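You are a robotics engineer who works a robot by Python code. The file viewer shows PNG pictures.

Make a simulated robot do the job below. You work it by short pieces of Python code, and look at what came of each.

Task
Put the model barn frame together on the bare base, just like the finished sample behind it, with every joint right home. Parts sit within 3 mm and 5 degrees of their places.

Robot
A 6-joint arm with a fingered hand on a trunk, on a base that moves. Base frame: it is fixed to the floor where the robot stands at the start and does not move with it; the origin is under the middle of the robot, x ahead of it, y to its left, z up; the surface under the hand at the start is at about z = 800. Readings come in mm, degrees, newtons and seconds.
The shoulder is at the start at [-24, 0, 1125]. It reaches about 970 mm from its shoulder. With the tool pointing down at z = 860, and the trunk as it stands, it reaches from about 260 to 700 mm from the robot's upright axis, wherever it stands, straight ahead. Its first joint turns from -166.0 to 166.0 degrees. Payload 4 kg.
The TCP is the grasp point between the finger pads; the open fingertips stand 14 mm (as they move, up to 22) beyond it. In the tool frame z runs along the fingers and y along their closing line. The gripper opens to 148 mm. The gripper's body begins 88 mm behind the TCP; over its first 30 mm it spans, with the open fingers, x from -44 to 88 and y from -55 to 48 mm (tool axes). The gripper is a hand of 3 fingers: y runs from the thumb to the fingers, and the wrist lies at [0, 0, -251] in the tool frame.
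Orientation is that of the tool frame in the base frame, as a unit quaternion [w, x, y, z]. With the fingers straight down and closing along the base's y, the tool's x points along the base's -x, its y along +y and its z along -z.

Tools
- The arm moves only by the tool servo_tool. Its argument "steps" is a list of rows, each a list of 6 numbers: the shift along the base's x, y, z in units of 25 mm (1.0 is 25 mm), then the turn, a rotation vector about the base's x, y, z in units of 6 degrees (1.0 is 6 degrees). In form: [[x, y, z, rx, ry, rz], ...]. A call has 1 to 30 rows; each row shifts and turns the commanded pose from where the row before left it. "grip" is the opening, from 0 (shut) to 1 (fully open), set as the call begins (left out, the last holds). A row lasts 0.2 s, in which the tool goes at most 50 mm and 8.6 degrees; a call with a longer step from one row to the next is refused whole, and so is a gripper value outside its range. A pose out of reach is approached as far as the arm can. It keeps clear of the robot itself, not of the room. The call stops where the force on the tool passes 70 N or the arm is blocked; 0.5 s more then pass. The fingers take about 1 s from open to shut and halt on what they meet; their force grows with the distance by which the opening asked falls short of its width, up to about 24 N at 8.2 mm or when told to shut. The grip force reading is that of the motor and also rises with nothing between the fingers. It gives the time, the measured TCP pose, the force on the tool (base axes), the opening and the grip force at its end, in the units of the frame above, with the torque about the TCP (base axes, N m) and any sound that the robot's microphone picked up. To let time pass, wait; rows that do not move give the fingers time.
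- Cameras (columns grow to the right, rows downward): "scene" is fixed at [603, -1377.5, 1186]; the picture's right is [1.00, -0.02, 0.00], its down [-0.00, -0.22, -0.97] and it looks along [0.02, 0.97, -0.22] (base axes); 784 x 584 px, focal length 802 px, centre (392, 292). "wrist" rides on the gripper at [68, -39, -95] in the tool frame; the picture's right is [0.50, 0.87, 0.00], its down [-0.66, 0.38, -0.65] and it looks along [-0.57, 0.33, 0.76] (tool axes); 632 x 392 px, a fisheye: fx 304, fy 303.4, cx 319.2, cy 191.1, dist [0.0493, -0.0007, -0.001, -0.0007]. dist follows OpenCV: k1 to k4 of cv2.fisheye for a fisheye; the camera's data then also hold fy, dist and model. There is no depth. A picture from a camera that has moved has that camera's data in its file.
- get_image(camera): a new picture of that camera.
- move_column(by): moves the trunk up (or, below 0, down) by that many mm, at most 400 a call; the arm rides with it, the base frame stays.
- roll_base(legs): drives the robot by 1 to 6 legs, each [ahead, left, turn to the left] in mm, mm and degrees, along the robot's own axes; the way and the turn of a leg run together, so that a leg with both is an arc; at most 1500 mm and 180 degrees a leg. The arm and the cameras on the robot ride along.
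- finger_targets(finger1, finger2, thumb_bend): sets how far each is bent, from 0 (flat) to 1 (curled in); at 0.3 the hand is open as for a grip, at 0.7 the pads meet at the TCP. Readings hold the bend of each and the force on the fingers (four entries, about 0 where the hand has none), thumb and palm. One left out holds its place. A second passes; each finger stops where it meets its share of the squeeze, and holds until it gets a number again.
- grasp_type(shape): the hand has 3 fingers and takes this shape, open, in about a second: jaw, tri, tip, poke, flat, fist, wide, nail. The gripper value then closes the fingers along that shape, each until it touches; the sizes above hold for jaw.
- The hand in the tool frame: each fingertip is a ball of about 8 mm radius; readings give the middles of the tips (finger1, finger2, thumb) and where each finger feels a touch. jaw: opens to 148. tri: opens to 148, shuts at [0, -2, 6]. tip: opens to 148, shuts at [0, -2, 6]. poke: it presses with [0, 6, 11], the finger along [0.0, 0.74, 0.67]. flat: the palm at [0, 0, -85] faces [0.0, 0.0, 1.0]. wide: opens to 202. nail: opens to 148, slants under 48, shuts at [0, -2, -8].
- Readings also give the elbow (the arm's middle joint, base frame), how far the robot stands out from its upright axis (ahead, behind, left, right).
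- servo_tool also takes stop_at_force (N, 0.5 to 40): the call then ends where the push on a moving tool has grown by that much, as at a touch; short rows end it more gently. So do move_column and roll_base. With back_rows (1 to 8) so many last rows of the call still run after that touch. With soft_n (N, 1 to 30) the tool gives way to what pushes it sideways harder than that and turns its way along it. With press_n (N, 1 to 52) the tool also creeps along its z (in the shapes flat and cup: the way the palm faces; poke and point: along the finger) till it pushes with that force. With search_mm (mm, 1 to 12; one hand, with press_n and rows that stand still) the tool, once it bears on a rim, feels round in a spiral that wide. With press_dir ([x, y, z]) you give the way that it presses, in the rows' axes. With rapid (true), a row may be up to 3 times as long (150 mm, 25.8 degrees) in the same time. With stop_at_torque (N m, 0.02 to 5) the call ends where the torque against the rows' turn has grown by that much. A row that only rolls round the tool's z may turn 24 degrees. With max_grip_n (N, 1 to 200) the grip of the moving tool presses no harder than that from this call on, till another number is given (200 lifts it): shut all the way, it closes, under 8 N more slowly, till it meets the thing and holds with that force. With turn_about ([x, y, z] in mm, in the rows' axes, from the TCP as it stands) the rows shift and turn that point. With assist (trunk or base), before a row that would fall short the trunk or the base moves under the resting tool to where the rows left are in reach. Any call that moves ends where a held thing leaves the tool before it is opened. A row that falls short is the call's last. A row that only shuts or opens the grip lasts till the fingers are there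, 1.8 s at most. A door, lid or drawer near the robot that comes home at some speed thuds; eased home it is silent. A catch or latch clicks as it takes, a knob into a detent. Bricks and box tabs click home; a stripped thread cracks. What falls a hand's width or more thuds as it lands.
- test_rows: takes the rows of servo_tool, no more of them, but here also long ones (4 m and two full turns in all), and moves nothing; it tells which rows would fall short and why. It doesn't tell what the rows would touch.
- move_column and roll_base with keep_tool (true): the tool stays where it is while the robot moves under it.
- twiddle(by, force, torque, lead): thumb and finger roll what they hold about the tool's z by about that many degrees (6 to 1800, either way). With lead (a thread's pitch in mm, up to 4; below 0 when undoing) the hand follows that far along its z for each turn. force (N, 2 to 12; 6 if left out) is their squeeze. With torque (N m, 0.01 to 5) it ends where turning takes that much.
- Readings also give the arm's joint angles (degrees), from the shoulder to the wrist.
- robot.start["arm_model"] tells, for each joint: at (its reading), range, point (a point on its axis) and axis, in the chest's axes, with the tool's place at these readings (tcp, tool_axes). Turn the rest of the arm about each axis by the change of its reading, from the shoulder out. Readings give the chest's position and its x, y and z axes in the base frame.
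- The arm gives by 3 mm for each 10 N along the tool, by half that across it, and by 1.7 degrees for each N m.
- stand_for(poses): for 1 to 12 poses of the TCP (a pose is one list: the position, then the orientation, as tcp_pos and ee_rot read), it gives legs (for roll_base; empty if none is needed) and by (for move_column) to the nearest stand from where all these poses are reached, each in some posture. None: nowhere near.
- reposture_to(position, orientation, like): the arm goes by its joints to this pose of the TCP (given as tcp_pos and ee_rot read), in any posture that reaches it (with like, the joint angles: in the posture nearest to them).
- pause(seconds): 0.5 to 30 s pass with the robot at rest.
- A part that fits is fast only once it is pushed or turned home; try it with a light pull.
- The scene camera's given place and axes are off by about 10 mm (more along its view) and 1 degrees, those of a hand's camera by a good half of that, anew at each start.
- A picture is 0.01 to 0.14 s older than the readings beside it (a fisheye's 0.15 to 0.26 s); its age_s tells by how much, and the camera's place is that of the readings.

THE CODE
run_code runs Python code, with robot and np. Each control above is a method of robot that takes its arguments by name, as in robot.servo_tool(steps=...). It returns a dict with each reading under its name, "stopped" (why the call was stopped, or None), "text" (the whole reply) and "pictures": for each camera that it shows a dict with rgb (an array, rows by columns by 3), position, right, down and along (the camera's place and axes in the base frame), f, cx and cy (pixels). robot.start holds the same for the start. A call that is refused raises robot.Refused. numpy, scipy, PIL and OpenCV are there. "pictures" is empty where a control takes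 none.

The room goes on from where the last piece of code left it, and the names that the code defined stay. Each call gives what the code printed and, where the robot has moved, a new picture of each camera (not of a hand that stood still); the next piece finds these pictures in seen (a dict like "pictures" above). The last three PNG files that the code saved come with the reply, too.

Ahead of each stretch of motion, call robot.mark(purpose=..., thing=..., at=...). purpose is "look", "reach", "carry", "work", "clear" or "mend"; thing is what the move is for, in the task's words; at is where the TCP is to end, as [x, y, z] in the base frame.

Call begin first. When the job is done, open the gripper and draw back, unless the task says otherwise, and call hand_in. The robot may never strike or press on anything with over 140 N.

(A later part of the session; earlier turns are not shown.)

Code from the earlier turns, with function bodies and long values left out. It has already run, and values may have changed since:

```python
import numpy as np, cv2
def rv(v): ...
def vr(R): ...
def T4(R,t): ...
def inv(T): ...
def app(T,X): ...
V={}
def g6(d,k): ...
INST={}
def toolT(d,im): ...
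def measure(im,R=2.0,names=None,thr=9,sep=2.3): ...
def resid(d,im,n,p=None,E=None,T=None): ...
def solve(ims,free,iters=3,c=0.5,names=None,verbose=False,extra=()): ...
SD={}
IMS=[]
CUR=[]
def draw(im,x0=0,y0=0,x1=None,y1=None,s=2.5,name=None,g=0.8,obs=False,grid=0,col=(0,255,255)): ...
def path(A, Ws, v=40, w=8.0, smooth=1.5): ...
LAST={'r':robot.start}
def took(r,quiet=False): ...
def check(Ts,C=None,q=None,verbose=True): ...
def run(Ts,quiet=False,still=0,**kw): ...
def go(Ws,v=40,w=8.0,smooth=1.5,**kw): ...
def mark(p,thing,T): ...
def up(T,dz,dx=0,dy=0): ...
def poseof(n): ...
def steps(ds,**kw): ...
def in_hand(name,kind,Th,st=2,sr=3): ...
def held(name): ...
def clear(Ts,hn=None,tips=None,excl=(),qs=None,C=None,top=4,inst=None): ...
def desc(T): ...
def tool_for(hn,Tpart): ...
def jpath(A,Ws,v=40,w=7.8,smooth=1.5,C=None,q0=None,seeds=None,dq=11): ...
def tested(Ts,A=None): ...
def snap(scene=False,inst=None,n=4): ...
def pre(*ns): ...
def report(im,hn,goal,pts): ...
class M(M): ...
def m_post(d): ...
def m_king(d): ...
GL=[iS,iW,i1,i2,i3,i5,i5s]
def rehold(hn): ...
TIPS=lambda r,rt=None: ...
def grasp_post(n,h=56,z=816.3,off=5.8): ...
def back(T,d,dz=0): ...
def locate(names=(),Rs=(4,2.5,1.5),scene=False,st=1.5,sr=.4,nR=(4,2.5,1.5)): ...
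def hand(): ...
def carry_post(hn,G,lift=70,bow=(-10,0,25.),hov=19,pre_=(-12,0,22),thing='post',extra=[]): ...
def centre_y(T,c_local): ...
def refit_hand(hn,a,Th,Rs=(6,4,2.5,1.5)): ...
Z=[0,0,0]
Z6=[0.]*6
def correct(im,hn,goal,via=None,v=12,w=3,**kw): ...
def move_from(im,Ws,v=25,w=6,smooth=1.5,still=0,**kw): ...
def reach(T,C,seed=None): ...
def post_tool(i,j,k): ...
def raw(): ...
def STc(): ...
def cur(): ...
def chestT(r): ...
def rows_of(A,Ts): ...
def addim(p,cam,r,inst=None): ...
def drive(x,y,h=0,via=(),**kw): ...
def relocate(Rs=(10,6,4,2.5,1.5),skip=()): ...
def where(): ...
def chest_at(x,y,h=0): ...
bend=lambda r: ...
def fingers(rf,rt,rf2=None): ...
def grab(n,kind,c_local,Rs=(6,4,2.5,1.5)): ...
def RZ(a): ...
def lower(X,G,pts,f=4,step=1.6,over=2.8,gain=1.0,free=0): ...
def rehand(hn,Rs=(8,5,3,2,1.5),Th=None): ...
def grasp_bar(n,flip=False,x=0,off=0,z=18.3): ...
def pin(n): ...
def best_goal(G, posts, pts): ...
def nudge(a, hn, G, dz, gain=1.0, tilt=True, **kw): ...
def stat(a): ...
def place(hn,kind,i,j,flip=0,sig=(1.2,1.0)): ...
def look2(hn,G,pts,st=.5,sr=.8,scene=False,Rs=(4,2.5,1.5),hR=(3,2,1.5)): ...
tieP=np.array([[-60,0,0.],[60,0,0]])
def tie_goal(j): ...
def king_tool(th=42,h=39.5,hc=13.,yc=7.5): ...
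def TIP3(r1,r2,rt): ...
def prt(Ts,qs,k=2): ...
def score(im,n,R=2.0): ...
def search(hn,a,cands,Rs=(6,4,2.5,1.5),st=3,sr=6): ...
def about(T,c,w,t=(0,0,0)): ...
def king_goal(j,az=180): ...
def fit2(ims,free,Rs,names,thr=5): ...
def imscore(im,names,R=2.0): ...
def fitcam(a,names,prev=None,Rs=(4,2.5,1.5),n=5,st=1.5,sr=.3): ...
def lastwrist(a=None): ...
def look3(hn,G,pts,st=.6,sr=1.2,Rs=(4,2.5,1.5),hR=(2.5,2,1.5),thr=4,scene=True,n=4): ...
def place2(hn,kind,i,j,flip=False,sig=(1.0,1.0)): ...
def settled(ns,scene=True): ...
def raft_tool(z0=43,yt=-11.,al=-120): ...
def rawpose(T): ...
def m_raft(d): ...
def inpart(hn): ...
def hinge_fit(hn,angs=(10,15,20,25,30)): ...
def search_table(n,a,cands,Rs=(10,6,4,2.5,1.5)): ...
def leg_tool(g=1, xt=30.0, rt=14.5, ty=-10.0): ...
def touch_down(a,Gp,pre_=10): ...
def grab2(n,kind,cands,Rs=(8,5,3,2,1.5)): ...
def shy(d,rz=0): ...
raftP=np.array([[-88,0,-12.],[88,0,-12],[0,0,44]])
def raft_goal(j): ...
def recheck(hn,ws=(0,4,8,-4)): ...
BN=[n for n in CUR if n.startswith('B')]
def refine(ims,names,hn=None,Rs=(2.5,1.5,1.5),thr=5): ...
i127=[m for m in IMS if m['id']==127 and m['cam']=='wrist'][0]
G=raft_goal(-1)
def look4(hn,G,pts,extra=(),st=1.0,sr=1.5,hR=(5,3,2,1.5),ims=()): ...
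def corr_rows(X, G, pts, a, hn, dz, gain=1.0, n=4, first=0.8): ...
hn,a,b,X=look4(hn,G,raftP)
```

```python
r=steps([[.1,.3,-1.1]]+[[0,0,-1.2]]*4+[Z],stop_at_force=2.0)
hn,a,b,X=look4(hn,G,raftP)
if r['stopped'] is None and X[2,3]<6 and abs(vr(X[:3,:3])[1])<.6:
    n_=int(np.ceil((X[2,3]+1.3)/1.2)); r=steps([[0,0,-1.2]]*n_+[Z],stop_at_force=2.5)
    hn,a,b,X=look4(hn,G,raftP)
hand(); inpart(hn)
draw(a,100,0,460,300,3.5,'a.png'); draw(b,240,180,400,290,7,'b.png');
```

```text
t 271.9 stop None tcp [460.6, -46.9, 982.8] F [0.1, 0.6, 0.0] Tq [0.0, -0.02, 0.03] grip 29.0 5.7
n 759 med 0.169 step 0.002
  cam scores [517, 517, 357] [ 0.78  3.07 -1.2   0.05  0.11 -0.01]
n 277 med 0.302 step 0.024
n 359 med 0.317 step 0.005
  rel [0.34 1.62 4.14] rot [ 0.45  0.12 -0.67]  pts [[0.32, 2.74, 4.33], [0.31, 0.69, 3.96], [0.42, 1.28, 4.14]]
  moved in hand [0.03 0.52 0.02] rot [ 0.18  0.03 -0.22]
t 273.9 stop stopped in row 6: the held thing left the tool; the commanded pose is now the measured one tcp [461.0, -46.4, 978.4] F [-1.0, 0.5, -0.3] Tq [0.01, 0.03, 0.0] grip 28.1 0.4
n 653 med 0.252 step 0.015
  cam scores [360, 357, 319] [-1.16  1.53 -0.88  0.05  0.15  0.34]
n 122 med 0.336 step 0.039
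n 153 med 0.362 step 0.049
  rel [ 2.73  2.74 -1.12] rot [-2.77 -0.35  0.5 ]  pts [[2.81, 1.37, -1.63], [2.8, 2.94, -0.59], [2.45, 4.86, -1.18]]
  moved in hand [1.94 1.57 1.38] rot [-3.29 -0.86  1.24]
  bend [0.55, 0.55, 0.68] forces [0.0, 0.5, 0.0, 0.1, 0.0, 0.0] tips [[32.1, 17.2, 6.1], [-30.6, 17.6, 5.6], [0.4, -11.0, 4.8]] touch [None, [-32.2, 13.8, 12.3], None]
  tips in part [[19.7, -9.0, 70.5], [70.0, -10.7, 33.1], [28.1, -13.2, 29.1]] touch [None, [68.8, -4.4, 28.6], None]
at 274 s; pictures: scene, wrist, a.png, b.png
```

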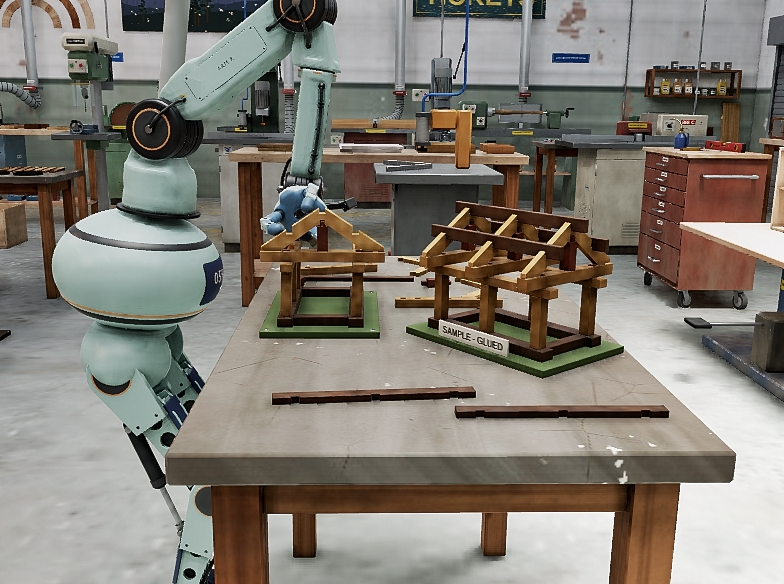

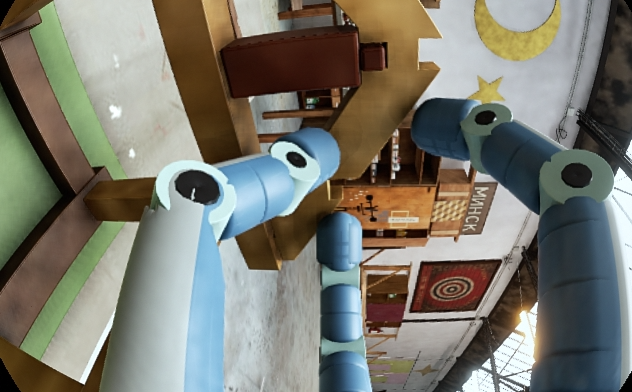

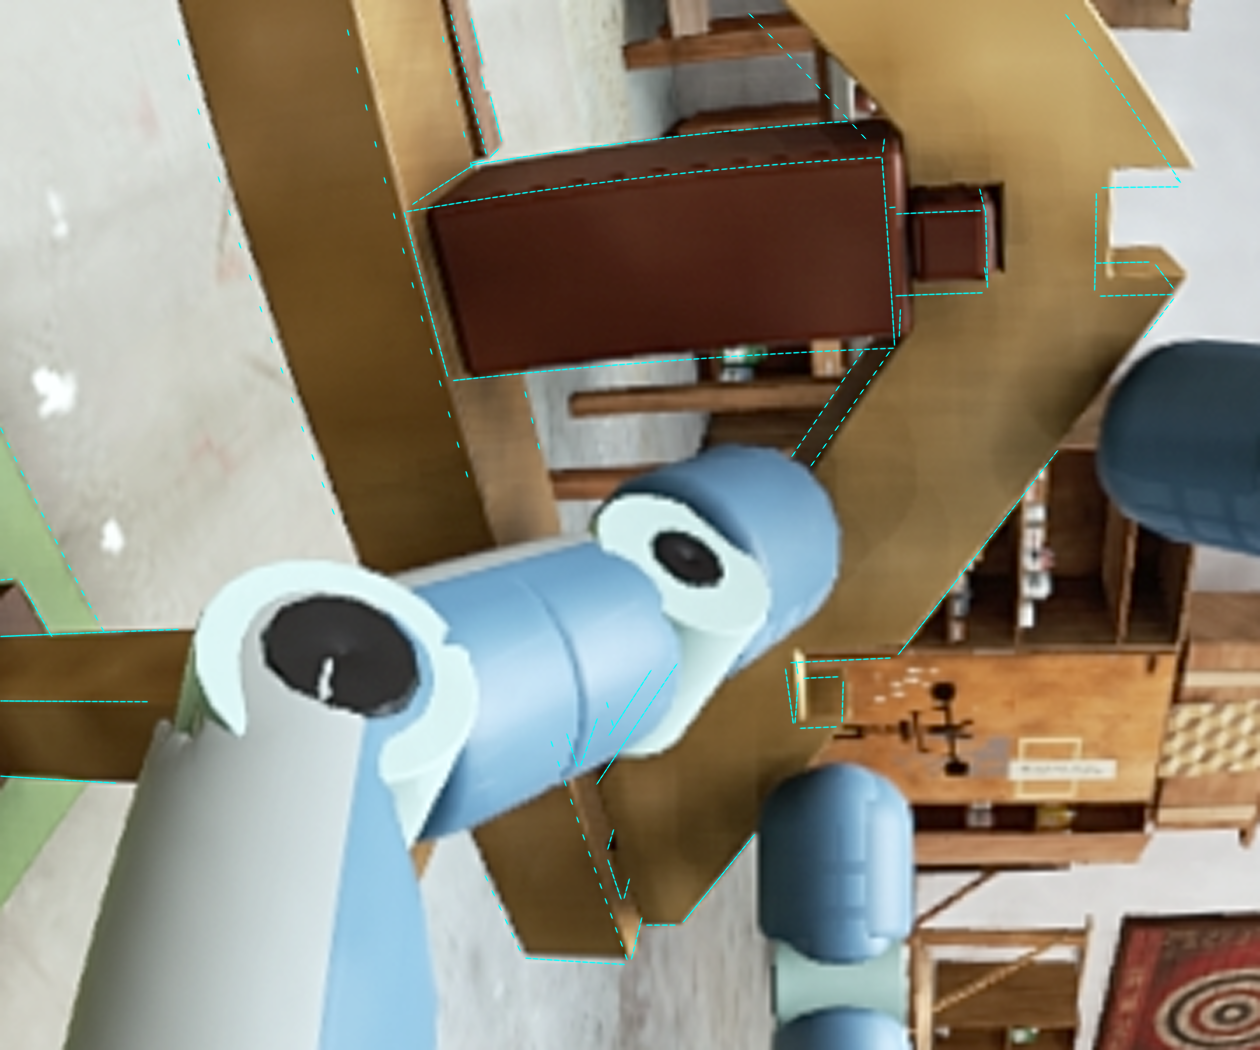

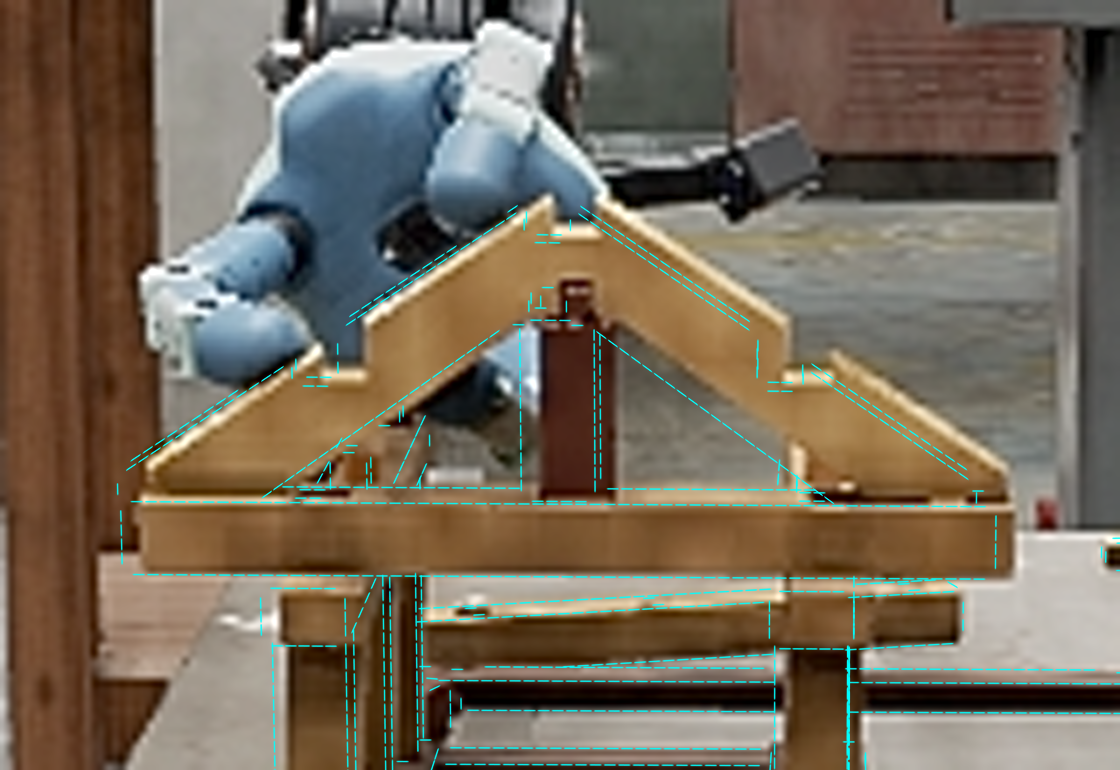

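```python
A=cur(); W=up(back(A,32),8,-3); mark('clear','rafter pair',W)
r=go([up(back(A,8),1,-2),W],v=[6,14],still=3); hand()
n=place2(hn,'raft',0,-1,flip=True); pv=lastwrist(); a,b=snap(True)
BN=[m for m in CUR if m.startswith('B')]
fitcam(a,[m for m in CUR if not m.startswith('B')]+[m for m in BN if 'post' in m],pv,n=4)
draw(a,name='a.png',s=2); draw(b,240,180,400,345,6,'b.png');
```

```text
t 276.1 stop None tcp [458.0, -15.5, 989.8] F [0.1, 0.2, -0.6] Tq [0.0, -0.01, -0.01] grip 27.3 0.1
  bend [0.55, 0.55, 0.68] forces [0.1, 0.0, 0.0, 0.1, 0.0, 0.1] tips [[31.0, 16.8, 6.6], [-32.0, 17.3, 6.3], [0.4, -11.0, 4.8]] touch None
n 524 med 0.153 step 0.011
  cam scores [358, 358, 357, 355] [-1.63  3.01 -0.75  0.06  0.24  0.17]
at 276 s; pictures: scene, wrist, a.png, b.png
```

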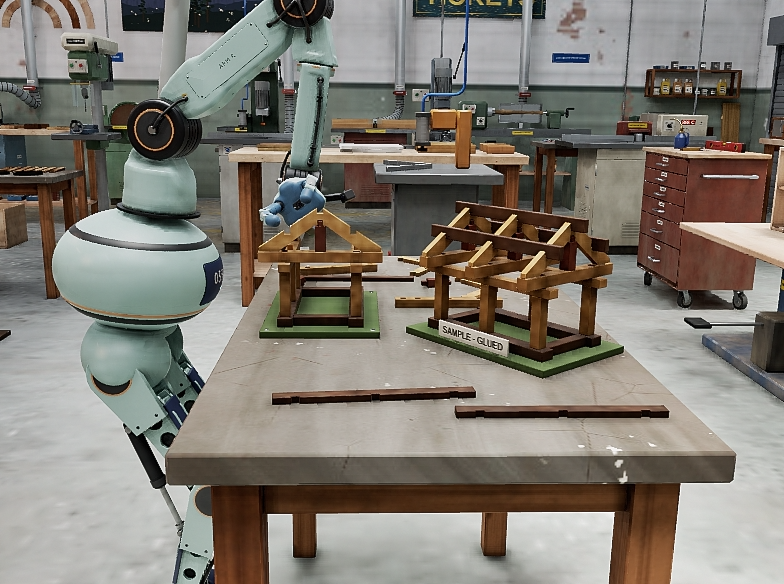

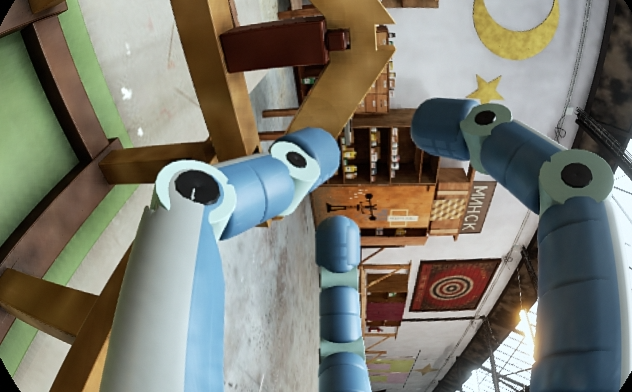

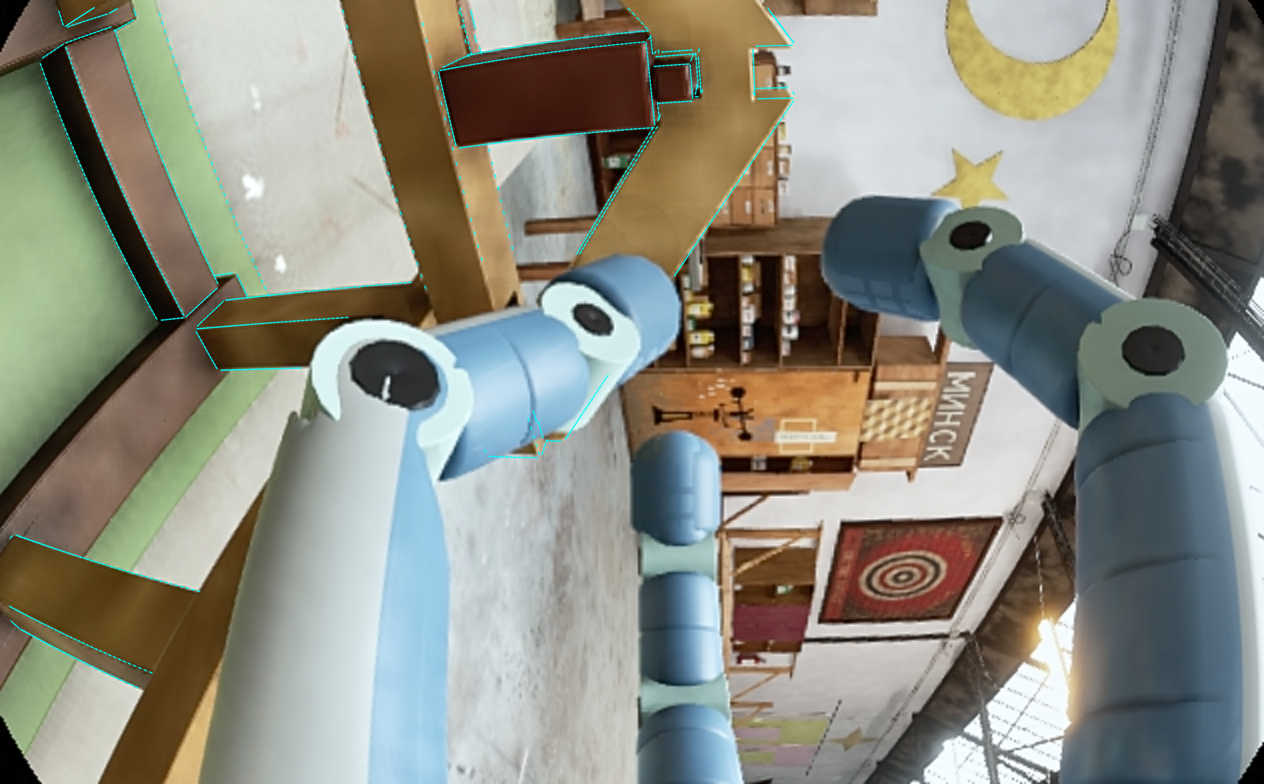

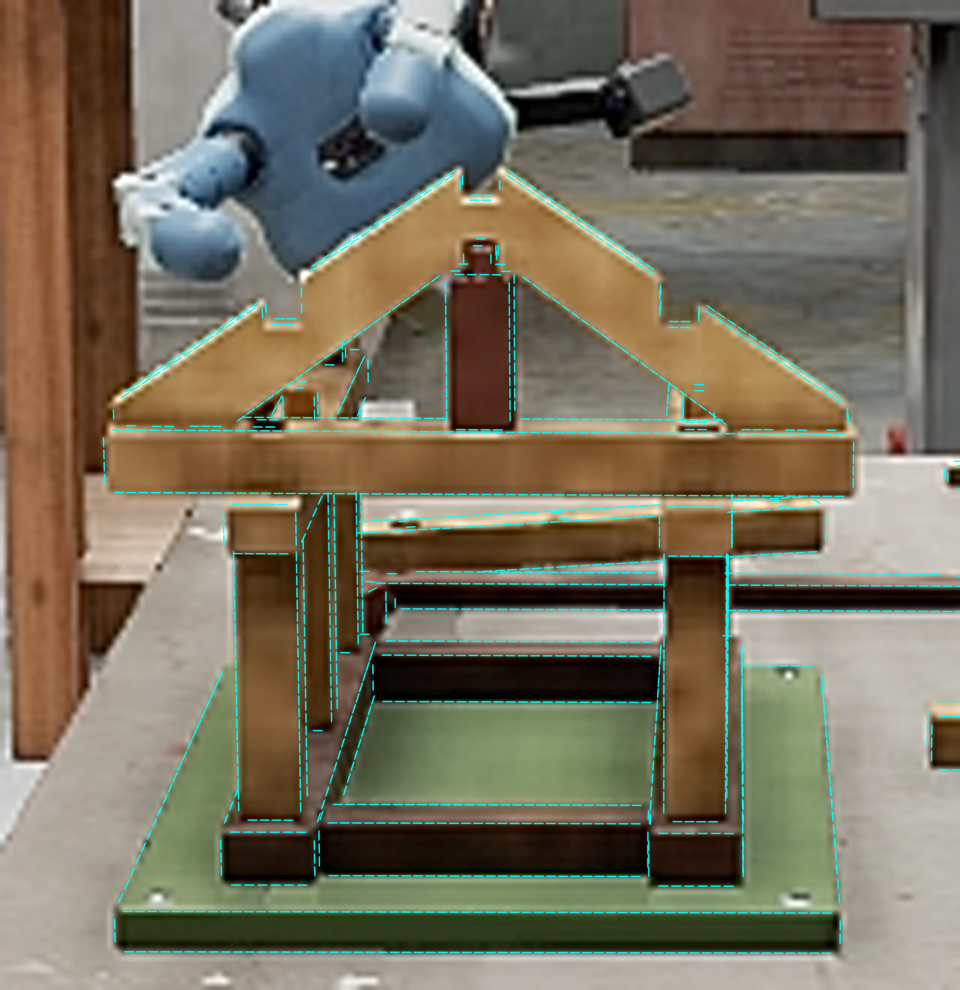

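```python
refine([a,b],BN); pin(n); GL.append(a); C=chestT(LAST['r'])
Gp=grasp_bar('T2',False,off=-1.0,z=19.3); Hp=up(Gp,50); print(reach(Hp,C)); clear([Gp],tips=TIPS(36),excl=['T2'])
A=cur(); sd=reach(Hp,C)[0]
Ts,qs=jpath(A,[up(A,22,18,30),np.array([0,45,65.]),up(Hp,40,-8,15),Hp],v=[25,0,48,22],seeds={2:sd,3:sd}); c=clear(Ts,qs=qs,tips=TIPS(36),top=6); ok=tested(Ts+[Gp]); prt(Ts,qs)
```

```text
n 3831 med 0.16 step 0.173
n 3810 med 0.16 step 0.014
   Bpost1-1 [ 0.17  0.05 -0.   -0.    0.   -1.12] [0.13, 0.22, 0.05, 0.04, 0.04, 0.89]
   Bpost11 [0. 0. 0. 0. 0. 0.] [0.5, 0.5, 0.05, 0.04, 0.04, 1.5]
   Bpost10 [ 0.37 -0.01  0.    0.   -0.    0.04] [0.2, 0.5, 0.05, 0.04, 0.04, 1.13]
   Bpost-1-1 [ 0.1   0.04 -0.    0.   -0.   -0.15] [0.11, 0.17, 0.05, 0.04, 0.04, 0.84]
   Bpost-10 [-0.05  0.43  0.    0.    0.   -1.45] [0.23, 0.14, 0.05, 0.04, 0.04, 0.5]
   Bpost-11 [ 0.19 -0.04 -0.    0.    0.    0.1 ] [0.36, 0.49, 0.05, 0.04, 0.04, 1.39]
   Bplate-10 [ 0.21 -0.29  0.01  0.    0.01  0.17] [0.49, 0.28, 0.05, 0.04, 0.04, 0.16]
   Bplate10 [-0.09 -0.37 -0.    0.   -0.   -0.27] [0.84, 0.32, 0.05, 0.04, 0.04, 0.18]
   Btie0-1 [ 0.38  0.31 -0.02 -0.   -0.01  0.49] [0.2, 0.19, 0.05, 0.04, 0.04, 0.19]
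   Bking0-1 [ 0.3   0.24 -0.01 -0.    0.   -0.48] [0.13, 0.21, 0.05, 0.04, 0.04, 0.37]
   Braft0-1 [-0.02 -1.54  0.32  1.72 -0.15 -0.27] [0.12, 0.45, 0.09, 0.4, 0.1, 0.26]
[[15, 43, 0, 85, 3, 45, 71]]
  clear: table-f12 3.8 @0, R2-th2 23.9 @0, smp-f11 31.4 @0, Splate10-palm 62.7 @0
  rows 21 min [ -0.  -0.   0.  85.   3. -83.  39.] max [ 17.  43.   0. 151.  83.  47.  72.] end [15. 43.  0. 85.  3. 45. 71.]
  clear: Bking0-1-th2 29.2 @0, Braft0-1-f12 31.2 @0, Btie0-1-th2 34.5 @0, T2-f22 36.3 @20, Bpost-11-wr 43.6 @0, Bplate-10-th2 44.2 @0
  test: would fall short: row 5, 6, 7, 8 (row 5: joint 3 at its end (1 is at the shoulder); short by 11.0 mm and 6.0 degrees; another posture of the arm reaches the last pose; with assist the robot looks for a place from which the rows are in reach)
[[ 462  -10  992    7  -99  -12    6   35    0  144   80  -83   43]
 [ 481   20 1013   11  -98  -17    1   29    0  144   83  -80   39]
 [ 502   43 1023   27  -90  -33    0   18    0  148   76  -69   42]
 [ 526   68 1031   42  -78  -46    1    8    0  151   68  -56   45]
 [ 557   94 1033   55  -60  -58    6    1    0  150   58  -40   50]
 [ 595  118 1025   59  -38  -71   12    0    0  144   45  -19   55]
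 [ 633  134 1004   52  -17  -83   16    6    0  132   32    1   60]
 [ 669  140  974   36   -2  -93   17   16    0  117   20   20   65]
 [ 702  140  936   14    3  -99   16   29    0  100    9   37   70]
 [ 725  131  893    0    0 -100   14   39    0   86    3   47   72]
 [ 730  122  868    0    0 -100   15   43    0   85    3   45   71]]
at 276 s; pictures: scene, wrist
```

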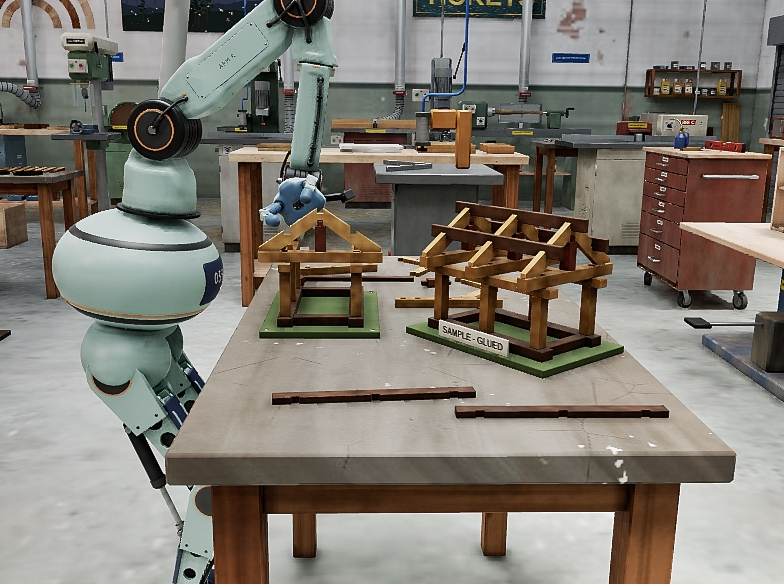

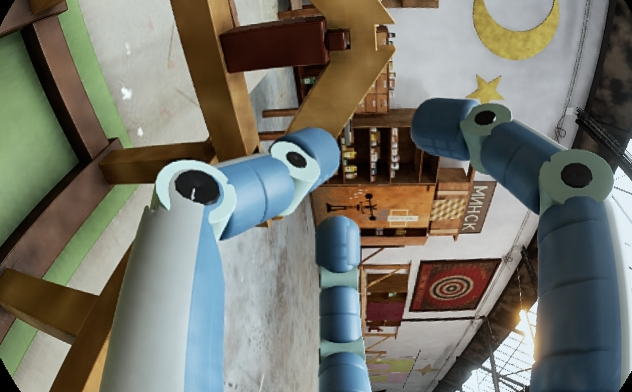

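```python
Ts,qs=jpath(A,[up(A,20,28,30),np.array([45,45,55.]),up(Hp,40,-5,15),Hp],v=[30,0,48,22],seeds={2:sd,3:sd}); c=clear(Ts,qs=qs,tips=TIPS(36),top=6); ok=tested(Ts+[Gp])
if ok and c>10:
    mark('reach','tie beam',Gp); r=run(Ts,still=2,grip=(72-16)/148); hand(); print(r['joint angles']); a=locate(['T2'],Rs=(6,4,2.5,1.5),nR=(6,4,2.5,1.5)); GL.append(a); draw(a,name='a.png',s=2)
```

```text
rows 21 min [ -0.   7.   0.  85.   3. -83.  38.] max [ 16.  43.   0. 145.  83.  47.  72.] end [15. 43.  0. 85.  3. 45. 71.]
  clear: Bking0-1-th2 29.3 @0, Braft0-1-f12 30.8 @0, Btie0-1-th2 34.7 @0, T2-f22 36.3 @20, Bpost10-th1 37.1 @2, Bplate10-th0 41.5 @1
  test: every row is in reach
t 280.8 stop None tcp [728.8, 122.7, 872.6] F [-0.7, -0.2, 0.2] Tq [0.04, 0.02, 0.01] grip 56.1 0.1
  bend [0.55, 0.55, 0.54] forces [0.0, 0.0, 0.0, 0.0, 0.0, 0.0] tips [[31.0, 16.8, 6.6], [-31.4, 17.7, 6.2], [0.1, -36.7, 6.3]] touch None
[14.8, 42.7, 0.0, 84.4, 2.9, 45.6, 71.3]
n 1309 med 0.174 step 0.001
im164.0=-2.01(0.04)  im164.1=-0.61(0.06)  im164.2=-0.42(0.05)  im164.3=0.02(0.01)  im164.4=-0.03(0.02)  im164.5=0.13(0.01)
n 271 med 0.125 step 0.001
T2.x=730.48(0.04)  T2.y=120.73(0.03)  T2.a=2.33(0.03)
at 281 s; pictures: scene, wrist, a.png
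```

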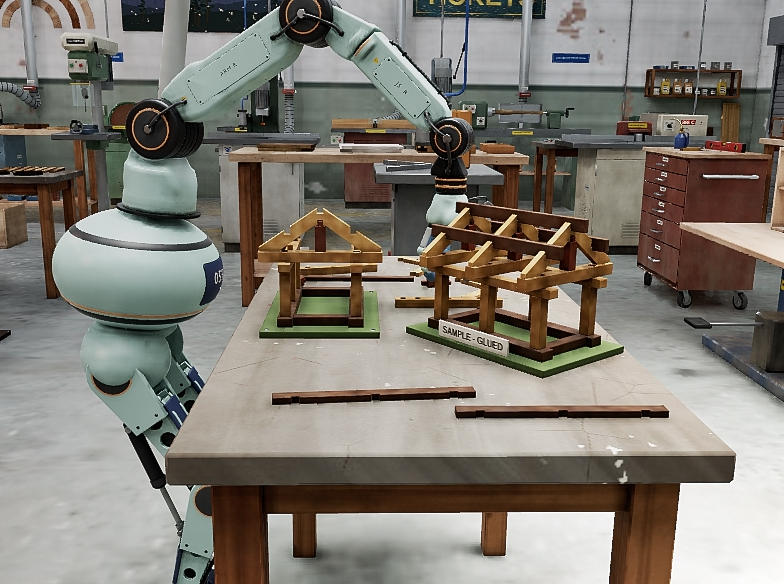

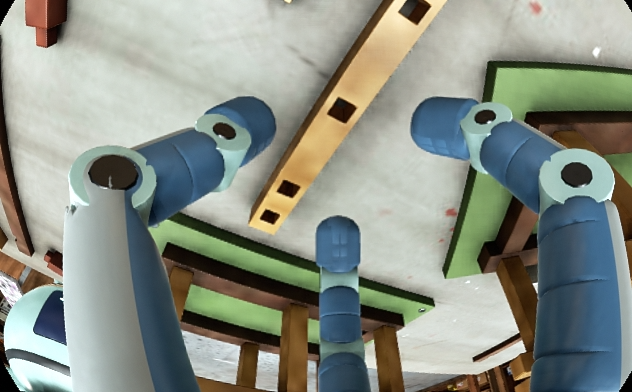

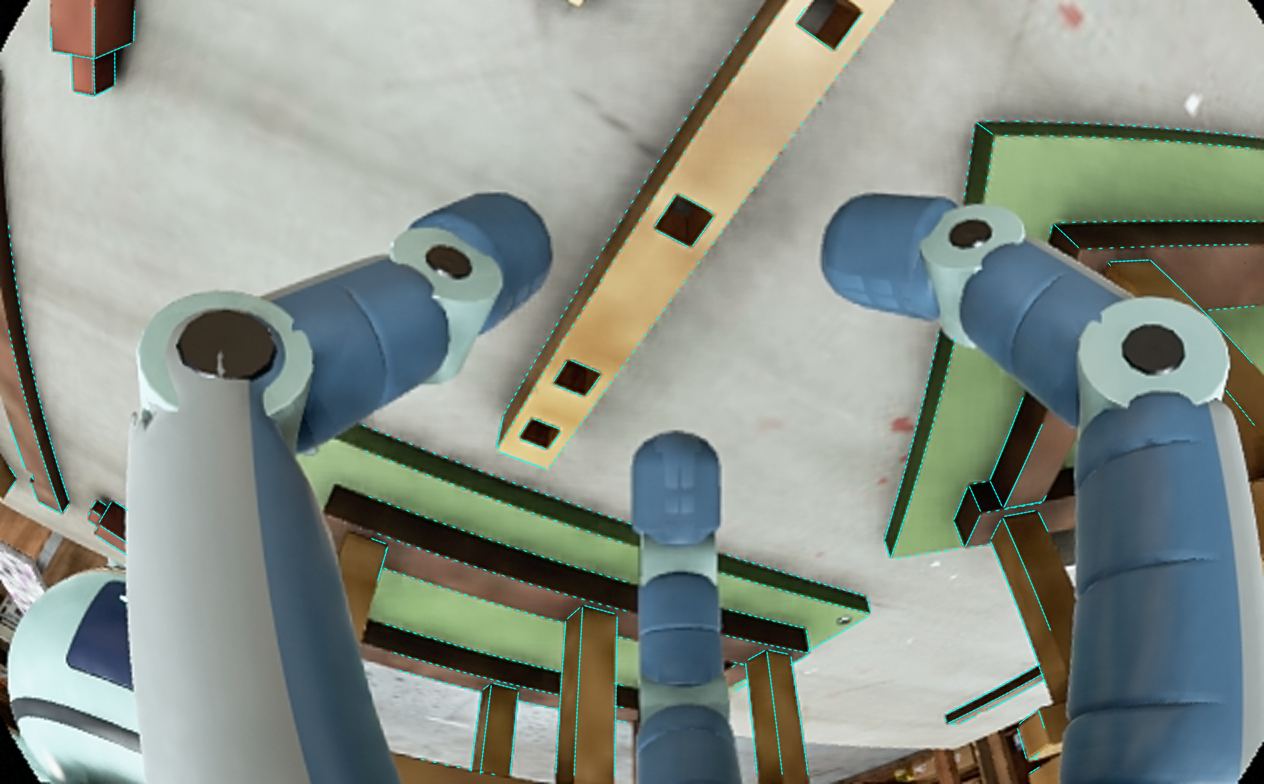

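```python
Gp=grasp_bar('T2',False,off=3.0,z=20.5); print(app(inv(Gp),poseof('T2')[:3,3]))
r=move_from(a,[up(Gp,22),Gp],v=[28,12]); r=fingers(24,11)
hn,a=grab2('T2','tie',[shy(3.7),shy(2)]); 
G=tie_goal(0); Tg=tool_for(hn,G); print(desc(Tg),reach(Tg,chestT(LAST['r'])))
mark('carry','tie beam',up(Tg,20)); H0=held(hn).copy()
r=go([up(cur(),26,0,3)],v=13,still=2); hand()
hn,a=rehand(hn,Rs=(5,3,2,1.5)); D=inv(H0)@held(hn); print(desc(D))
Tg=tool_for(hn,G); A=cur(); Hv=up(Tg,11+9); W1=up(A,130,-20,15)
Ts=path(A,[W1,up(Hv,24,25,14),Hv],v=[36,42,13],w=7); qs,_=check(Ts); c=clear(Ts,hn,qs=qs,top=6); ok=tested(Ts); prt(Ts,qs)
```

```text
[-0.  -3.  20.5]
t 282.2 stop None tcp [729.6, 118.7, 820.9] F [-0.1, 0.1, 0.1] Tq [0.0, -0.02, 0.03] grip 56.1 0.1
t 283.5 stop None tcp [729.6, 118.7, 821.1] F [0.0, 0.9, 0.6] Tq [0.03, -0.06, 0.03] grip 22.1 17.5
  bend [0.59, 0.6, 0.69] forces [9.1, 8.6, 0.0, 0.0, 18.0, 0.1] tips [[22.0, 17.0, 5.9], [-21.7, 16.7, 6.0], [-0.7, -13.3, 7.2]] touch [[21.7, 11.9, 6.4], [-21.8, 12.3, 5.9], [0.3, -8.5, 6.7]]
n 580 med 0.134 step 0.001
  cam scores [448, 447] [-1.04 -0.82 -1.76 -0.    0.04  0.02]
  scores [223, 223]
n 298 med 0.204 step 0.013
  shifted [-0.16 -3.1   0.15] rot [ 1.64 -0.04 -0.23] z 21.18472611350387
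  tips in part [[21.8, -15.3, 15.6], [-21.9, -15.1, 15.4], [-0.9, 14.9, 13.4]] touch [[21.5, -10.2, 14.9], [-22.0, -10.7, 15.4], [0.1, 10.1, 14.1]]
  tenons [[-0.04, 0.42], [0.36, -0.01]]
[494.8   48.99 942.55] rot [178.43   2.68   0.17] [[34, 14, 0, 126, 6, 33, 50]]
t 284.8 stop None tcp [731.5, 120.6, 846.9] F [0.8, 0.4, 0.9] Tq [0.01, 0.01, -0.01] grip 21.7 22.5
  bend [0.6, 0.6, 0.68] forces [11.8, 10.8, 0.1, 0.0, 22.5, 0.0] tips [[22.0, 17.0, 5.9], [-21.7, 16.7, 6.0], [-0.7, -13.3, 7.2]] touch [[22.1, 11.7, 6.0], [-22.4, 11.2, 5.9], [0.5, -7.6, 7.1]]
n 301 med 0.224 step 0.024
T2h76_.0=-0.23(0.04)  T2h76_.1=-0.41(0.09)  T2h76_.2=0.50(0.08)  T2h76_.3=0.18(0.27)  T2h76_.4=0.84(0.06)  T2h76_.5=0.29(0.04)
[[ 1.   -0.    0.02 -0.05]
 [-0.   -1.    0.03  1.63]
 [ 0.02 -0.03 -1.   20.54]]
[-0.23 -0.41  0.5 ] rot [0.18 0.84 0.29]
rows 13 err 0.0 min [14. 10.  0. 85.  2. 35. 50.] max [ 34.  44.   0. 126.   6.  53.  72.] end [ 34.  12.   0. 126.   6.  35.  50.] dq 8.0
  clear: Bpost-10-held 11.3 @12, Bpost10-held 11.3 @12, Bplate-10-held 20.0 @12, Bplate10-held 20.0 @12, Bpost-10-f22 31.7 @12, Bpost10-f12 32.3 @11
  test: every row is in reach
[[ 730  122  857    0    0 -100   15   44    0   85    3   44   71]
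 [ 720  130  924    0    0 -100   14   36    0   87    3   50   72]
 [ 690  127  975    0    0 -100   16   28    0   93    2   52   71]
 [ 612   98  981    1   -2 -100   21   19    0  108    3   46   65]
 [ 535   69  985    2   -3 -100   29   12    0  120    4   41   57]
 [ 506   56  973    2   -3 -100   33   11    0  124    5   37   52]
 [ 495   49  962    2   -3 -100   34   12    0  126    6   35   50]]
at 285 s; pictures: scene, wrist
```

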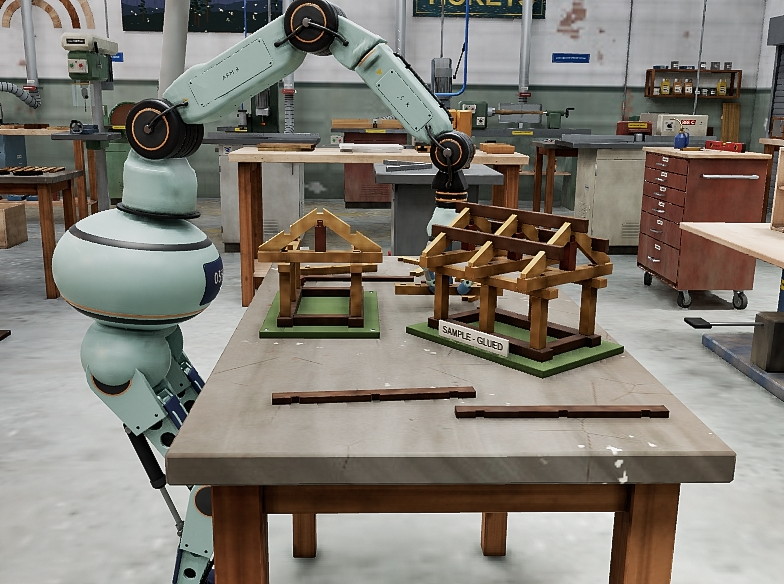

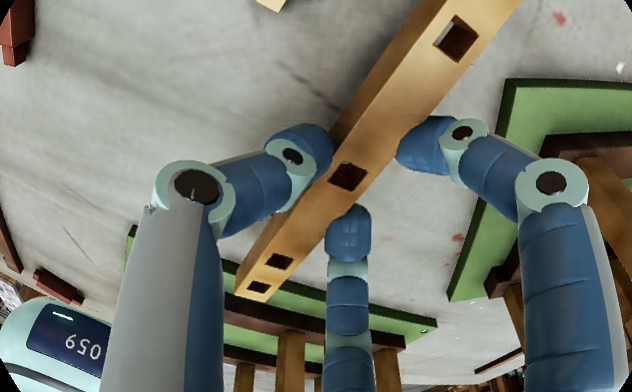

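```python
r=run(Ts,still=2); hand()
hn,a,b,X=look3(hn,G,tieP,Rs=(6,4,2.5,1.5),scene=False,hR=(4,2.5,1.5),thr=7); GL.append(a)
draw(a,name='a.png',s=2)
if X[2,3]>15 and np.abs(X[:2,3]).max()<6:
    r=nudge(a,hn,G,13.7,gain=.9); hn,a,b,X=look3(hn,G,tieP,scene=False,thr=7); stat(a)
```

```text
t 287.9 stop None tcp [492.7, 47.7, 965.9] F [0.2, -0.3, -0.3] Tq [0.01, 0.01, 0.0] grip 21.9 22.5
  bend [0.6, 0.6, 0.68] forces [11.8, 10.8, 0.0, 0.0, 22.4, 0.1] tips [[22.0, 17.0, 5.9], [-21.7, 16.7, 6.0], [-0.7, -13.3, 7.2]] touch [[22.1, 12.5, 6.1], [-21.7, 12.0, 6.6], [0.5, -7.8, 6.5]]
n 1321 med 0.259 step 0.003
  cam scores [804, 804, 804, 804] [-1.03 -0.74 -0.67  0.09  0.16  0.04]
n 303 med 0.204 step 0.038
  rel [-1.76 -0.95 22.25] rot [0.22 0.09 0.12]  pts [[-1.76, -1.07, 22.35], [-1.76, -0.83, 22.16]]
  moved in hand [ 0.06 -0.04  0.07] rot [ 0.25 -0.01  0.02]
t 288.8 stop None tcp [494.3, 50.0, 954.9] F [-0.1, -0.1, -0.4] Tq [0.0, 0.02, 0.03] grip 21.9 22.2
n 1215 med 0.26 step 0.019
  cam scores [727, 722, 718, 713] [-1.09 -0.75 -2.87 -0.04  0.16  0.05]
n 298 med 0.18 step 0.019
  rel [-0.2   0.07 13.7 ] rot [-0.26 -0.23  0.15]  pts [[-0.2, -0.09, 13.46], [-0.21, 0.23, 13.94]]
  moved in hand [0.02 0.02 0.02] rot [ 0.02 -0.    0.01]
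  cmd [ 1.53  0.97 -8.56] [-0.19 -0.09 -0.11] err [-0.15  0.24 -0.03] [-0.29 -0.25  0.13] [33.8, 12.8, 0.0, 125.7, 5.4, 33.3, 50.7]
at 289 s; pictures: scene, wrist, a.png
```

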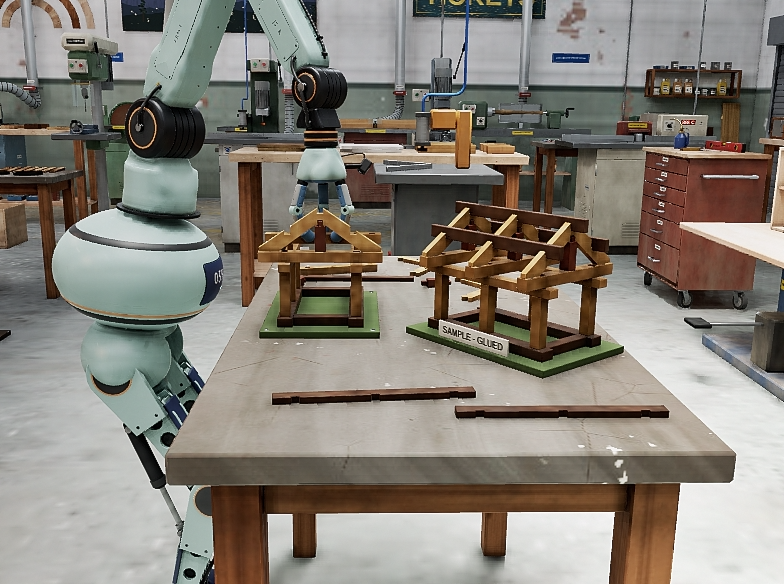

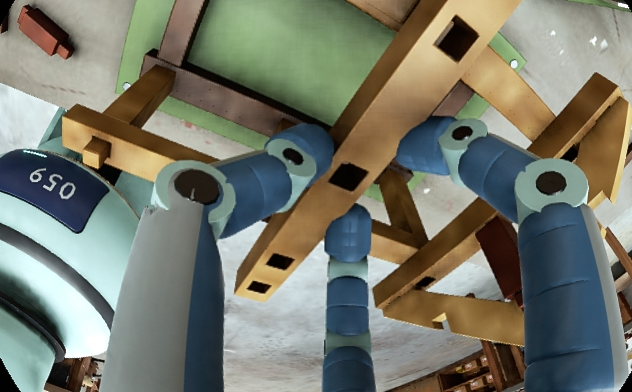

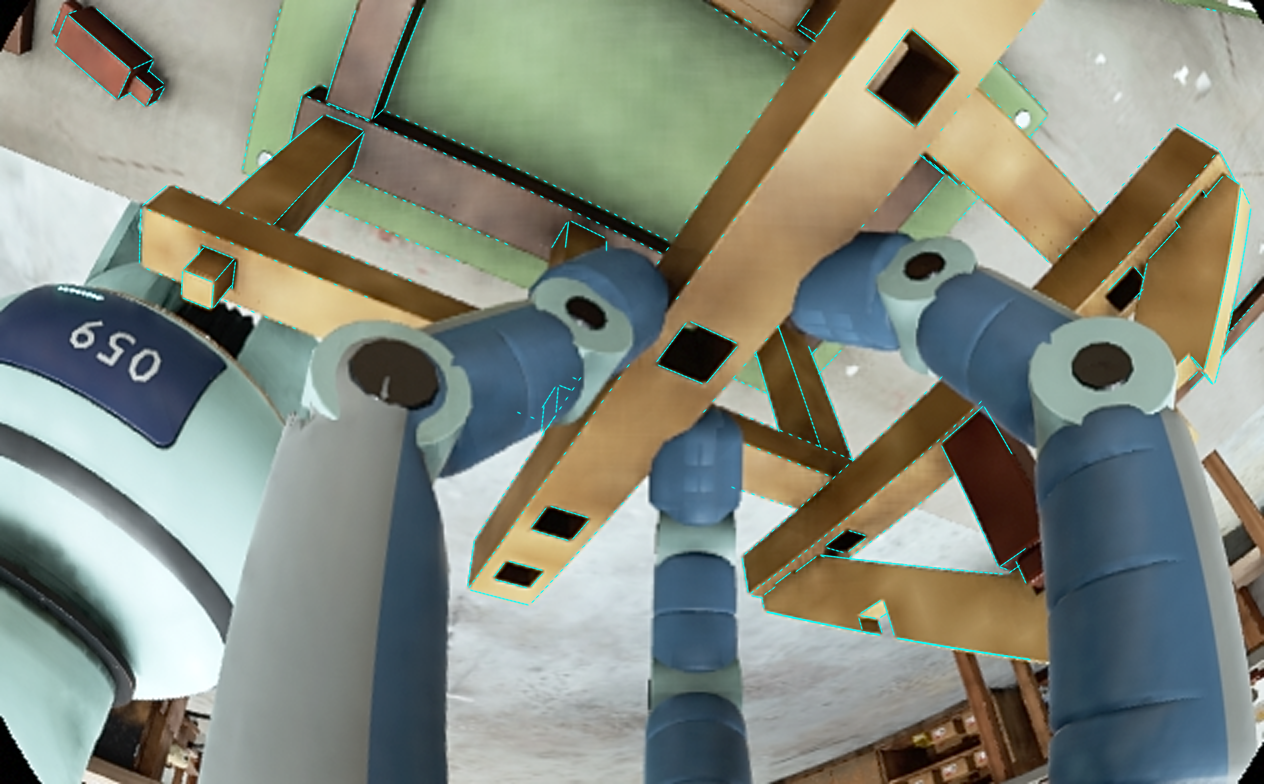

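```python
mark('work','tie beam',tool_for(hn,G))
r=steps([[0.1,0,-.7]]+[[0,0,-1.55]]*10,stop_at_force=4)
hn,a,b,X=look3(hn,G,tieP,st=1,sr=1.5,scene=False,thr=7,hR=(4,2.5,1.5)); hand(); draw(a,name='a.png',s=2);
```

```text
t 291.6 stop stopped in row 11: the force on the tool changed by as much as was asked; the commanded pose now lies on the row's line, as far along as the tool got tcp [495.1, 48.2, 943.1] F [-0.1, -2.9, 5.3] Tq [0.02, 0.07, 0.02] grip 22.7 13.5
n 1174 med 0.404 step 0.016
  cam scores [515, 514, 513, 490] [-0.51  0.1  -1.41  0.31 -0.03  0.19]
n 125 med 0.212 step 0.078
  rel [ 0.85 -2.18  0.42] rot [ 1.63  0.09 -0.35]  pts [[0.85, -1.81, 0.51], [0.85, -2.54, 0.32]]
  moved in hand [ 0.08 -0.83 -0.16] rot [ 1.54  0.03 -0.33]
  bend [0.61, 0.61, 0.66] forces [6.9, 7.7, 0.1, 0.1, 11.6, 0.1] tips [[21.3, 11.1, 6.6], [-21.8, 12.0, 7.1], [0.2, -18.3, 8.3]] touch [[22.1, 7.4, 6.2], [-21.0, 7.1, 6.7], [-0.3, -13.5, 7.8]]
at 292 s; pictures: scene, wrist, a.png
```

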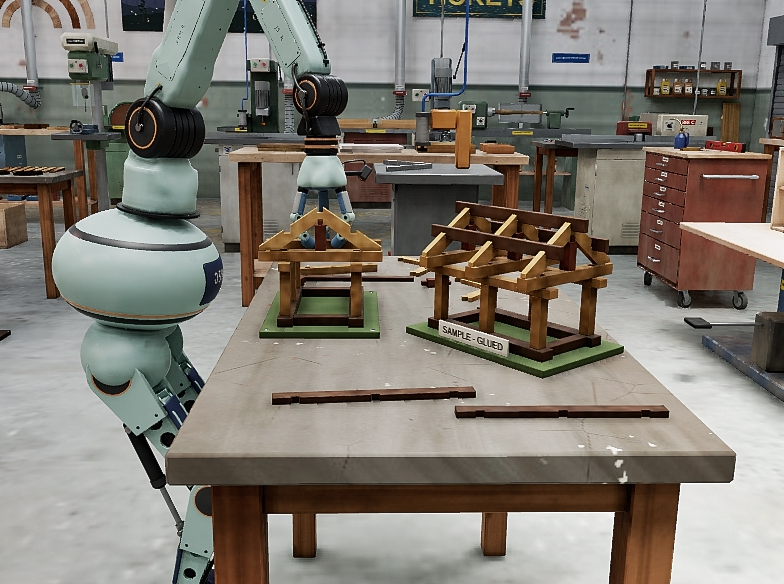

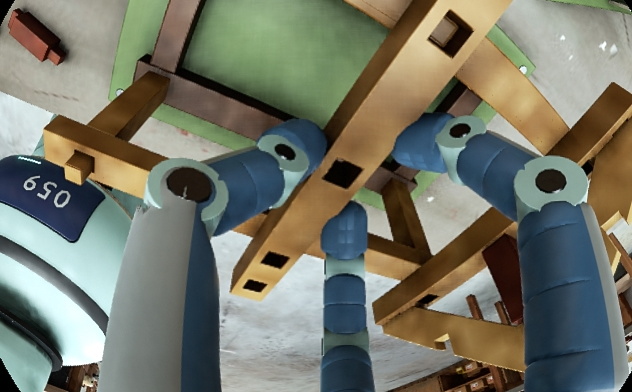

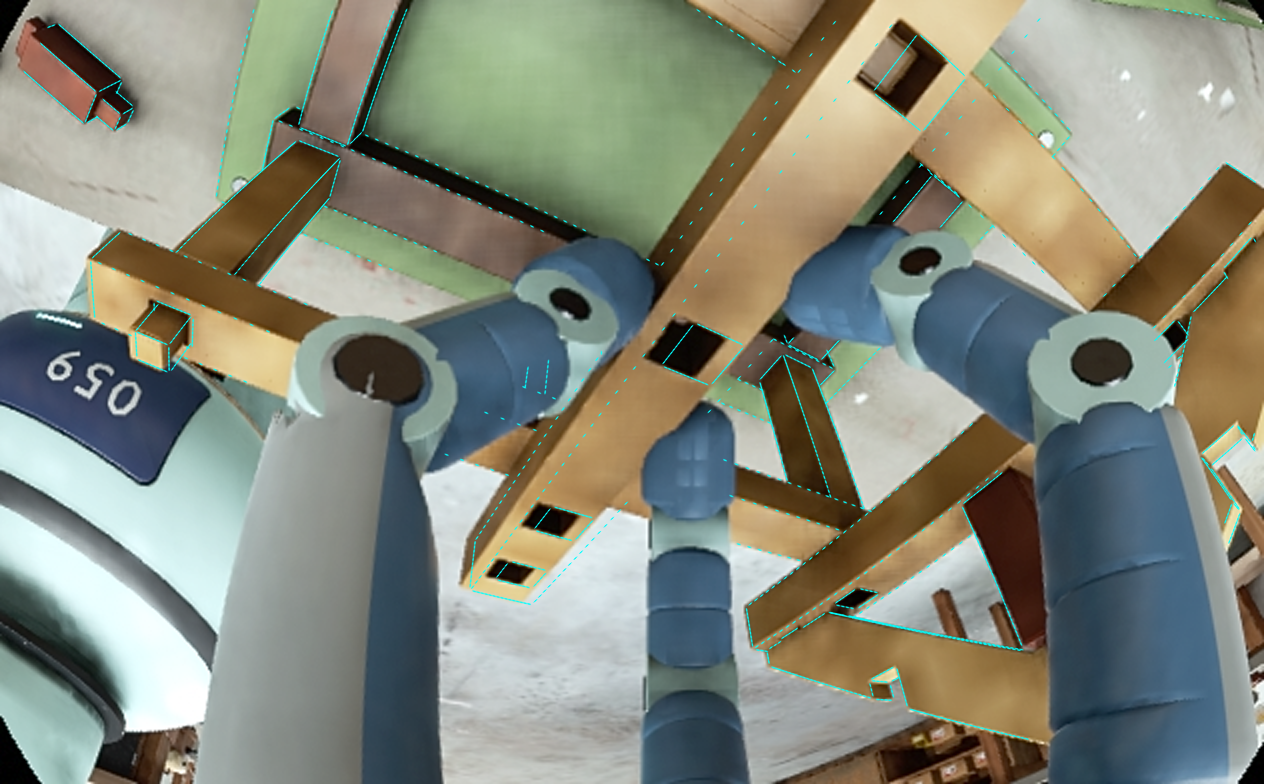

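```python
mark('clear','tie beam',up(cur(),30))
r=fingers(38,29)
n=place2(hn,'tie',0,0); pv=lastwrist(); a,b=snap(True); fitcam(a,[m for m in CUR if m!=n],pv,n=3); fit2([a],pre(n),(4,2.5,1.5),[n],7)
BN=[m for m in CUR if m.startswith('B')]; refine([a,b],BN); draw(a,name='a.png',s=2)
C=chestT(LAST['r'])
for al in(0,-120):
    K_=king_tool(42,37.5,13.5)@RZ(al); print(al,reach(poseof('K2')@K_,C),reach(king_goal(0)@K_,C),reach(up(king_goal(0)@K_,45),C)); clear([poseof('K2')@K_],tips=TIPS(25)); clear([king_goal(0)@K_],tips=TIPS(16,17.5))
```

```text
t 292.9 stop None tcp [495.2, 50.0, 941.6] F [0.2, -0.9, -0.9] Tq [-0.01, -0.03, 0.01] grip 47.0 0.8
  bend [0.53, 0.53, 0.58] forces [0.1, 0.2, 0.0, 0.0, 0.1, 0.1] tips [[33.3, 20.8, 7.0], [-33.4, 19.4, 5.6], [-0.1, -30.9, 7.0]] touch None
n 1167 med 0.263 step 0.001
  cam scores [676, 671, 671] [-0.99 -0.62 -1.29  0.01 -0.    0.04]
n 329 med 0.213 step 0.035
n 4346 med 0.157 step 0.031
n 4348 med 0.157 step 0.02
   Bpost1-1 [-0.06 -0.    0.    0.    0.    0.35] [0.14, 0.5, 0.05, 0.04, 0.04, 0.83]
   Bpost11 [ 0.13 -0.   -0.    0.    0.    0.04] [0.24, 0.5, 0.05, 0.04, 0.04, 1.18]
   Bpost10 [ 0.11 -0.   -0.    0.    0.    0.01] [0.22, 0.5, 0.05, 0.04, 0.04, 1.11]
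   Bpost-1-1 [ 0.22  0.44 -0.01 -0.   -0.   -0.51] [0.14, 0.18, 0.05, 0.04, 0.04, 1.01]
   Bpost-10 [ 0.25  0.42 -0.   -0.   -0.    0.15] [0.23, 0.15, 0.05, 0.04, 0.04, 0.8]
   Bpost-11 [ 0.3   0.14  0.    0.   -0.   -0.03] [0.12, 0.1, 0.05, 0.04, 0.04, 0.66]
   Bplate-10 [-0.04 -0.46  0.01  0.    0.02  0.01] [0.14, 0.11, 0.05, 0.04, 0.04, 0.06]
   Bplate10 [ 0.67 -0.19  0.01 -0.    0.01 -0.09] [0.9, 0.11, 0.05, 0.04, 0.04, 0.07]
   Btie0-1 [ 0.24  0.53 -0.05 -0.   -0.   -0.06] [0.11, 0.15, 0.05, 0.04, 0.04, 0.1]
   Btie00 [ 0.15  0.25 -0.27 -0.32 -0.11 -0.19] [0.1, 0.13, 0.1, 0.24, 0.07, 0.05]
   Bking0-1 [ 0.05  0.54 -0.01  0.    0.01 -0.55] [0.12, 0.2, 0.05, 0.04, 0.04, 0.52]
   Braft0-1 [-0.05 -0.13  0.01  0.   -0.02 -0.1 ] [0.12, 0.17, 0.04, 0.04, 0.04, 0.11]
0 [[-30, 40, 0, 129, -42, 48, 0]] [[22, 39, 0, 88, -15, 91, 162]] [[23, 35, 0, 87, -16, 96, 160]]
  clear: table-f12 1.0 @0, U3-f11 3.0 @0, K2-f12 3.1 @0, T3-f10 22.0 @0
  clear: Btie00-th1 5.9 @0, Bpost10-th1 16.2 @0, Bplate10-th1 24.9 @0, Braft0-1-f10 52.1 @0
-120 [[-30, 40, 0, 129, -42, 48, -120], [-30, 40, 0, 129, 138, -48, 60]] [[22, 39, 0, 88, -15, 91, 42]] [[23, 35, 0, 87, -16, 96, 40]]
  clear: table-th2 1.0 @0, U3-f21 3.0 @0, K2-f22 3.2 @0, T3-f20 22.0 @0
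  clear: Btie00-f11 7.0 @0, Bpost10-f11 17.3 @0, Bplate10-f11 26.2 @0, Braft0-1-f20 52.1 @0
at 293 s; pictures: scene, wrist, a.png
```

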